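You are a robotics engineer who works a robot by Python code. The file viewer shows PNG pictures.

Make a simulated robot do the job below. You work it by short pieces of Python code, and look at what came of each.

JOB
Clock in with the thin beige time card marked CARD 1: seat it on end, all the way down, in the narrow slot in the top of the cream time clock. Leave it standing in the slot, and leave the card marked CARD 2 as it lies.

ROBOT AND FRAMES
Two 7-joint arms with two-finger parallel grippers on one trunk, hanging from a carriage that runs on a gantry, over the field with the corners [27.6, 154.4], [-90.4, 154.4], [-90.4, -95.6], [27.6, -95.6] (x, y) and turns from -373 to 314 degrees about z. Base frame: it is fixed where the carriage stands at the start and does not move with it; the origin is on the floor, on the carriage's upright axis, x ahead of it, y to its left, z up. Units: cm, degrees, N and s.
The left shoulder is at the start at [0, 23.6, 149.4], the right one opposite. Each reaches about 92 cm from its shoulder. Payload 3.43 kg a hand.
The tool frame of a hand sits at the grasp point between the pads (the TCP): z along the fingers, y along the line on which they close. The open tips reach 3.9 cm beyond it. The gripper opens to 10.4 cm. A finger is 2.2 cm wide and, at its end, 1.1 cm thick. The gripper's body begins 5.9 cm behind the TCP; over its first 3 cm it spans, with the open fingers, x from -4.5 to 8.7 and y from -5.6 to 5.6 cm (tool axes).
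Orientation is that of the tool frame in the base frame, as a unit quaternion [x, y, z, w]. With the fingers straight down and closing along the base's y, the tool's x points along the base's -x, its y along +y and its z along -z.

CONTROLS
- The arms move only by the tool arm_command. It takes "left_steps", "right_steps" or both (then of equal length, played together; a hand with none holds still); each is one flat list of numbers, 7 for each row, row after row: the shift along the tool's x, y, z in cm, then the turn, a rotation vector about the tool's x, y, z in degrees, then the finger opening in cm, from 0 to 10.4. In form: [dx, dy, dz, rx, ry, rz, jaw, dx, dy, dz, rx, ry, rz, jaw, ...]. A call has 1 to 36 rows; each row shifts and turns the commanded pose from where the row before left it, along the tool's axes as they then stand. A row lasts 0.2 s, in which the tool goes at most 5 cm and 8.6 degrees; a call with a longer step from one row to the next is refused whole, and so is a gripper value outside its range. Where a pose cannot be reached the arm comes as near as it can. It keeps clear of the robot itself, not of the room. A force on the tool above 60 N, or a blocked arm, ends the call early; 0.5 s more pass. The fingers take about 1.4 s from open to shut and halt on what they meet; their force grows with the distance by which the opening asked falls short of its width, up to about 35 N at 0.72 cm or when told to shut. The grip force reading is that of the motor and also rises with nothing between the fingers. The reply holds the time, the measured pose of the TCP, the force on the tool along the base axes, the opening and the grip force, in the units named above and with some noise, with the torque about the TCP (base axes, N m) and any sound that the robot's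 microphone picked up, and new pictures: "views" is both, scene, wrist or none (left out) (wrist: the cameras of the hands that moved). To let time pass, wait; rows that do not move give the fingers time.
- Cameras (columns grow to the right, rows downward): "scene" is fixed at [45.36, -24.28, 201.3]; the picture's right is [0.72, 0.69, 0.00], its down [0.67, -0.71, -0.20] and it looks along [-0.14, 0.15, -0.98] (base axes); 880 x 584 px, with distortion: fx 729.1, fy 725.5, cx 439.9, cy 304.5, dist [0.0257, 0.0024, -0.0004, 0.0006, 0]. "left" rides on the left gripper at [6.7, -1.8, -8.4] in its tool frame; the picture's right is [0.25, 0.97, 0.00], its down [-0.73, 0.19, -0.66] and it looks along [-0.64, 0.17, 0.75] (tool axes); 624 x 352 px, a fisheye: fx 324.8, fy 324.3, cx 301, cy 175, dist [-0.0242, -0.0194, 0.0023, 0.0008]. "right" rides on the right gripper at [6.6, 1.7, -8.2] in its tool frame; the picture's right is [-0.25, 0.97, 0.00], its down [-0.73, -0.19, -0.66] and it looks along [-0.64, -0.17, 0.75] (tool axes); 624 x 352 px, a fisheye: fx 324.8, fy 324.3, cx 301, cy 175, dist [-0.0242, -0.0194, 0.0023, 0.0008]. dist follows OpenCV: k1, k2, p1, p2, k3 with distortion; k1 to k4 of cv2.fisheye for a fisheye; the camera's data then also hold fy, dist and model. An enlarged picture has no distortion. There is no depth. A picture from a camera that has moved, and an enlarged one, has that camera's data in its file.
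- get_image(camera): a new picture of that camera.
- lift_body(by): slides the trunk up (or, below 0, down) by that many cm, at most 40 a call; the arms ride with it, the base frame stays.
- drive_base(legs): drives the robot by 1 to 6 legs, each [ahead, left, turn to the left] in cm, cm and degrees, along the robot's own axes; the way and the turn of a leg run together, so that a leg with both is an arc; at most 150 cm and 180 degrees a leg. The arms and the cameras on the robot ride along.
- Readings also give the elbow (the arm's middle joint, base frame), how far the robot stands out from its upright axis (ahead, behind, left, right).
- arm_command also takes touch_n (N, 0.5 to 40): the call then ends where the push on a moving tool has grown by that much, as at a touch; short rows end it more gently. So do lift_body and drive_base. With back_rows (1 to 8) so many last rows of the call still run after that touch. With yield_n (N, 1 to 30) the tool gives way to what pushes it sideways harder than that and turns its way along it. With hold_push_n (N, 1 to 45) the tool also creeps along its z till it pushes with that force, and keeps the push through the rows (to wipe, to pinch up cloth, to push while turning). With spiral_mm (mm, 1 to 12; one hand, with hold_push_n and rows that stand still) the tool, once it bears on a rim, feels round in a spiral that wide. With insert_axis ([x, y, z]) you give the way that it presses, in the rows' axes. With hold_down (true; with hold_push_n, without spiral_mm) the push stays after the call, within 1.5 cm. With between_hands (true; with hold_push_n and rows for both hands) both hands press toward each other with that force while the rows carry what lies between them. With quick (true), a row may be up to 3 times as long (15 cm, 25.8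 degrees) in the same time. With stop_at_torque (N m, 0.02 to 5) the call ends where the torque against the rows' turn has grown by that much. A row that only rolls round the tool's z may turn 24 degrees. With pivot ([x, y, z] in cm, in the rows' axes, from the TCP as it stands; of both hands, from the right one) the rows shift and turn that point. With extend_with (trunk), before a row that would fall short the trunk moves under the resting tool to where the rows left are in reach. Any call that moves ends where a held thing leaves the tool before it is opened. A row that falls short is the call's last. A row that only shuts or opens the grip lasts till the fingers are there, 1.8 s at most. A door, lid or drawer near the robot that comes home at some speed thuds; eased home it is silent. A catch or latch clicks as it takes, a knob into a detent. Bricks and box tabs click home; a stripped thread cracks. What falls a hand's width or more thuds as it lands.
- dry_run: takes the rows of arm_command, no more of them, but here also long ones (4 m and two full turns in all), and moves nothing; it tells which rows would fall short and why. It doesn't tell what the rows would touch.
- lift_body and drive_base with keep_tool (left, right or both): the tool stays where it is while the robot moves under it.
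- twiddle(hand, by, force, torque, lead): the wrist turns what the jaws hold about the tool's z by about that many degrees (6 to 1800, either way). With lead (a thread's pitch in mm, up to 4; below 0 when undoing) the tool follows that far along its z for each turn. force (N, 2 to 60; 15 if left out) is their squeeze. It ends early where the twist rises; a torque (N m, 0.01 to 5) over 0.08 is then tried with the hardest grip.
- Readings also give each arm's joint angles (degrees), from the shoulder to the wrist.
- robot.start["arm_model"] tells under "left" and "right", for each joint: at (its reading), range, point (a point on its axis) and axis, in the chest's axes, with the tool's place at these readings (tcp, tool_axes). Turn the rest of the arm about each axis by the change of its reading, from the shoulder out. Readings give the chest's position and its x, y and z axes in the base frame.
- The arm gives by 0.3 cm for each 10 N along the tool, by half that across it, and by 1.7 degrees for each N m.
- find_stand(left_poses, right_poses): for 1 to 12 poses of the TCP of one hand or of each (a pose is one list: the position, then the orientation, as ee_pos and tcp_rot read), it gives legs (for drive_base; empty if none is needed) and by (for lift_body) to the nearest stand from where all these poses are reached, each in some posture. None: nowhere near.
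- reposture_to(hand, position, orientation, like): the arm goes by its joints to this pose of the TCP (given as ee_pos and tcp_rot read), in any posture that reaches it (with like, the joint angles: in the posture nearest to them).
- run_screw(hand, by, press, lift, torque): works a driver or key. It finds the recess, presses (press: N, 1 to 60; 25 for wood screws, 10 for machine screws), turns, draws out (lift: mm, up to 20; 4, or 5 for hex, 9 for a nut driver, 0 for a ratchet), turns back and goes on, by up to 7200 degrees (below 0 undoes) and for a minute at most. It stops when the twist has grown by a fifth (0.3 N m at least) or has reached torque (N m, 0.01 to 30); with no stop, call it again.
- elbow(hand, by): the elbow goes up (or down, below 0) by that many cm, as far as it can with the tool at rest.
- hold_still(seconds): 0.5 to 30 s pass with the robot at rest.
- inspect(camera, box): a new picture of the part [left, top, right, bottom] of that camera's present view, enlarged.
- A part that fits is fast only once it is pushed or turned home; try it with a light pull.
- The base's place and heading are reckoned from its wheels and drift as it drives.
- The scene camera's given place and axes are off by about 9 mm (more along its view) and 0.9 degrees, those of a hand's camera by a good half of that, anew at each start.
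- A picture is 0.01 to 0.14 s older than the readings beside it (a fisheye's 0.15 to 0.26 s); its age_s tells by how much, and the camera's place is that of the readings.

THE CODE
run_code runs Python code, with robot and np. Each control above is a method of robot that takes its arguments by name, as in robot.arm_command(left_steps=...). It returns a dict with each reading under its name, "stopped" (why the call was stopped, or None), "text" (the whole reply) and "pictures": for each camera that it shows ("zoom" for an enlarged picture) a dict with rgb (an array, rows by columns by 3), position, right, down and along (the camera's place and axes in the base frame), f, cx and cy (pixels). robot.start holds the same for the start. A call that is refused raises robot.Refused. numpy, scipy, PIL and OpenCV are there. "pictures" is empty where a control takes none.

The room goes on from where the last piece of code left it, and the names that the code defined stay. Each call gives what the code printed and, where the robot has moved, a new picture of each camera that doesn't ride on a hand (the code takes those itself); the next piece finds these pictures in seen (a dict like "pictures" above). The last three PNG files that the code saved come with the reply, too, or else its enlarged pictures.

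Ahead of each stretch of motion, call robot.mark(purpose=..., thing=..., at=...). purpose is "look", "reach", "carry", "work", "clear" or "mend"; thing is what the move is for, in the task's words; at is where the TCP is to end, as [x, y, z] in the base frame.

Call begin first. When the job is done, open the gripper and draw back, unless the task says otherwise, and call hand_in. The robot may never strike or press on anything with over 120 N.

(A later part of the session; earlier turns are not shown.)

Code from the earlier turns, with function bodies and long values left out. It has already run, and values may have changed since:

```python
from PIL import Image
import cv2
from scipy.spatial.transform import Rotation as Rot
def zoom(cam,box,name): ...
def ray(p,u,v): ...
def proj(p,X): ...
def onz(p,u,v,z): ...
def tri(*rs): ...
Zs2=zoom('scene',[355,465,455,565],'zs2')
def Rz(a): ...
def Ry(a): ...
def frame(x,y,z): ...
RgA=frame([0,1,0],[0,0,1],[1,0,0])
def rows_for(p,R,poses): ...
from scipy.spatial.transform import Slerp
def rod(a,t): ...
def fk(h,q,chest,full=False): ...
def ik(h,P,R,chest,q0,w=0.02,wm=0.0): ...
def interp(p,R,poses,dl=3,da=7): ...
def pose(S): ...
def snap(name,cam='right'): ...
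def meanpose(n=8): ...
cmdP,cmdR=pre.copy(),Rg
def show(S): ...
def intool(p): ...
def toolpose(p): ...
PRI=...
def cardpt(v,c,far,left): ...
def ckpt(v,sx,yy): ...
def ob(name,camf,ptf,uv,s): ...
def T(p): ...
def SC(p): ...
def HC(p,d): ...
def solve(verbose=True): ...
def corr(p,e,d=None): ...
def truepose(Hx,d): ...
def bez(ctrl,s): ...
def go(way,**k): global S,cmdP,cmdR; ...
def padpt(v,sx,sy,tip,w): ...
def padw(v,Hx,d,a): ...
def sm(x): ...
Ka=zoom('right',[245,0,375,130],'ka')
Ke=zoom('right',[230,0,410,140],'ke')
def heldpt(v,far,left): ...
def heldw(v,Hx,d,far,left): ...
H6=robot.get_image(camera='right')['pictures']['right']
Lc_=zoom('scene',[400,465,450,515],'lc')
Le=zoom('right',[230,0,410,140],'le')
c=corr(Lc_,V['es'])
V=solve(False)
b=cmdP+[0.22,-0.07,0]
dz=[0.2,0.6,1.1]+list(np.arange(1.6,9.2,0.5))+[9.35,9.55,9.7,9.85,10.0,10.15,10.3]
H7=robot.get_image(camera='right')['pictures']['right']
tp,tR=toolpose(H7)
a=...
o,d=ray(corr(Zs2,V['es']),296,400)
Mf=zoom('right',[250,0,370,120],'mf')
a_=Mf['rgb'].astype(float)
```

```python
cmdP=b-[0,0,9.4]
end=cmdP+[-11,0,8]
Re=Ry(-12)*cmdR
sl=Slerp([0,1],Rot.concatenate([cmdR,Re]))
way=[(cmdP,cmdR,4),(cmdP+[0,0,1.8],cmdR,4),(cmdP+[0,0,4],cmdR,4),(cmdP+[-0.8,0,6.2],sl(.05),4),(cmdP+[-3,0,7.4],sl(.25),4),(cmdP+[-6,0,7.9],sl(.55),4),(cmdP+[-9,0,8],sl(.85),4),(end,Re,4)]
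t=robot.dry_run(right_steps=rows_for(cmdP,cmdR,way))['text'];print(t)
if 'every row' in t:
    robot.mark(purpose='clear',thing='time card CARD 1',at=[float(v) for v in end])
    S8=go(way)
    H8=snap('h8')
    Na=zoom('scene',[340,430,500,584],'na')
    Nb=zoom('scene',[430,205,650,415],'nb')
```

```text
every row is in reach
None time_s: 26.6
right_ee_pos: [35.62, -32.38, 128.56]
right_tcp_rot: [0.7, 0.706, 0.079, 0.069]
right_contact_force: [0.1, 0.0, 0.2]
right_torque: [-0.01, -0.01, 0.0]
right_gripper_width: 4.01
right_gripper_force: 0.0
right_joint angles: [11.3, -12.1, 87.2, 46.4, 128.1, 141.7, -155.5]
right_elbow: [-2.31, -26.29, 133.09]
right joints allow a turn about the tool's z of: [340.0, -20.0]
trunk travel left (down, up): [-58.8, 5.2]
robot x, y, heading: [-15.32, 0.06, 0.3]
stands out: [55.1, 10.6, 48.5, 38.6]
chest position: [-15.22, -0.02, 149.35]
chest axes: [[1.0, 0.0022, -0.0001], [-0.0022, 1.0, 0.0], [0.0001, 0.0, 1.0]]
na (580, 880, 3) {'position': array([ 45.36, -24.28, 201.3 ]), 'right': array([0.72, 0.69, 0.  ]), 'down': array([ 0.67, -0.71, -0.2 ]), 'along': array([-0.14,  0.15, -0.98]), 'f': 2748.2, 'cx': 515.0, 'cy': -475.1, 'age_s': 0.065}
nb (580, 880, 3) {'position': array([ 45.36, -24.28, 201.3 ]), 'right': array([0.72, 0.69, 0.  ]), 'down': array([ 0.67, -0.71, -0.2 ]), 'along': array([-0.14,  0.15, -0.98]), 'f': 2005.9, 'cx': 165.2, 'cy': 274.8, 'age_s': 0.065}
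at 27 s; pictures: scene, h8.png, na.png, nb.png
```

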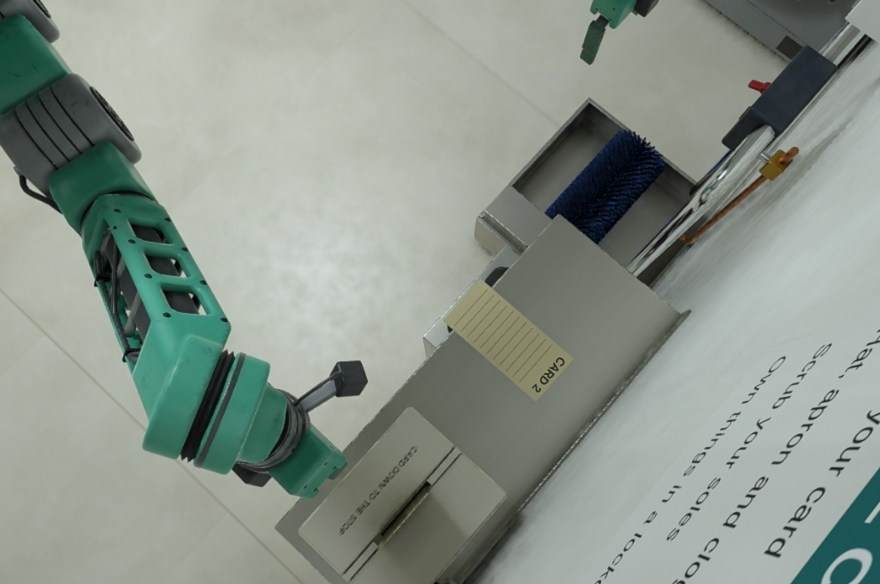

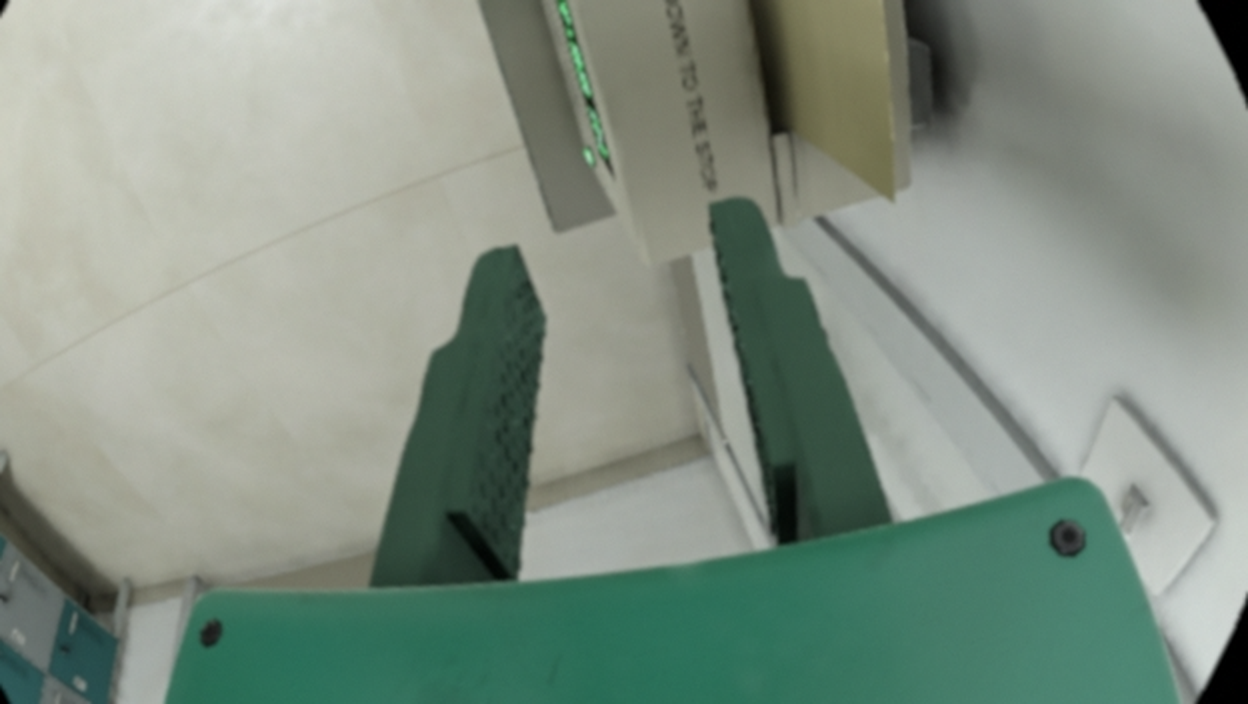

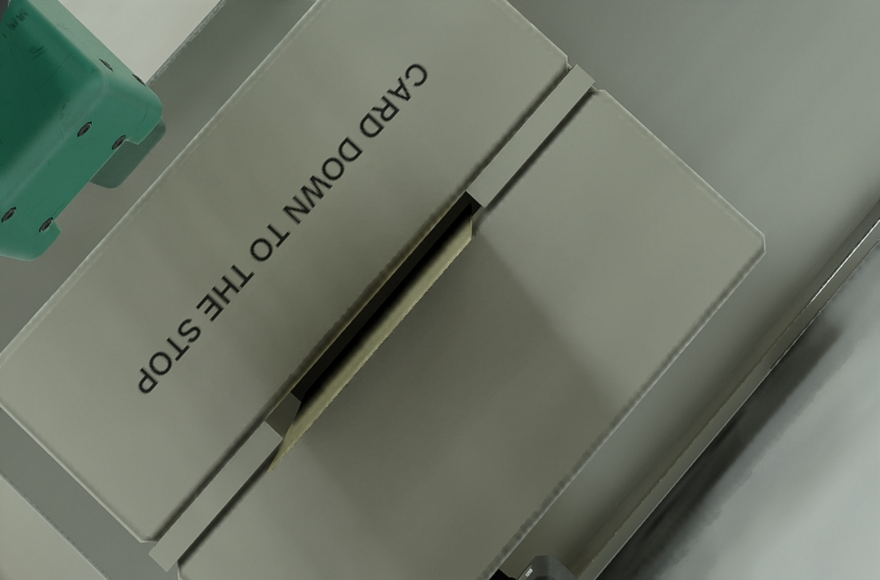

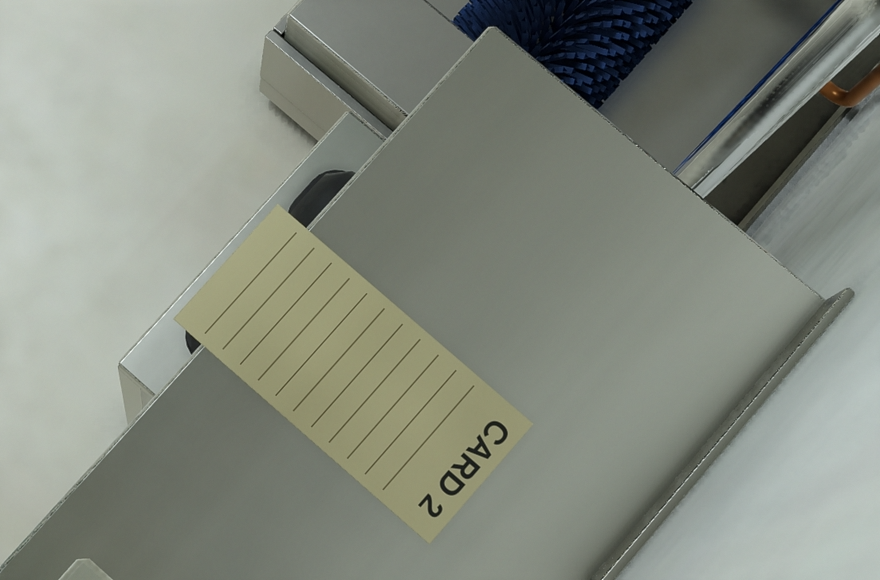

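```python
Oa=zoom('right',[235,0,345,95],'oa')
print(tri(ray(corr(Na,V['es']),268,475),ray(corr(H8,V['eh']),894/2,201/2)))
c=corr(Oa,V['eh'])
ys,zs=np.meshgrid(np.linspace(-22.5,-42.5,900),np.linspace(112,100,540))
uv=proj(c,np.stack([np.full(ys.size,38.65),ys.ravel(),zs.ravel()],1)).reshape(540,900,2).astype(np.float32)
Image.fromarray(cv2.remap(Oa['rgb'],uv[...,0],uv[...,1],cv2.INTER_CUBIC)).save('disp.png')
```

```text
oa (624, 624, 3) {'position': array([ 35.67, -26.08, 136.94]), 'right': array([ 0.95, -0.25,  0.2 ]), 'down': array([-0.32, -0.74,  0.59]), 'along': array([ 0.  , -0.63, -0.78]), 'f': 1618.4, 'cx': 375.8, 'cy': 1015.0, 'age_s': 0.215}
(array([ 47.26, -37.06, 119.76]), [np.float64(0.03895092379782158), np.float64(0.03895092379782785)])
at 27 s; pictures: oa.png, disp.png
```

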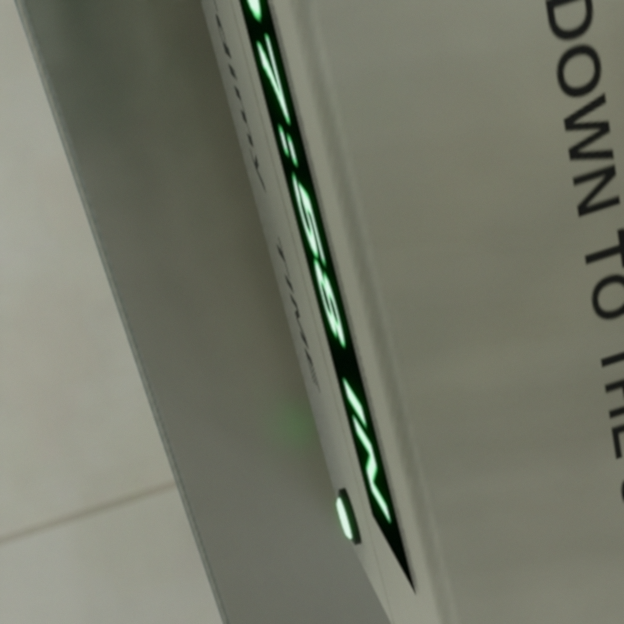

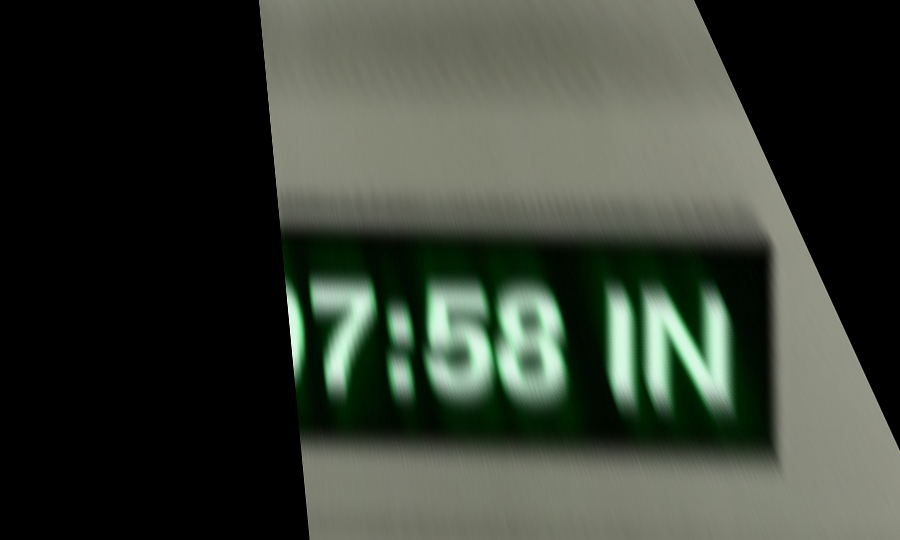

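Request:
hand_in()

```text
Handed in.
```

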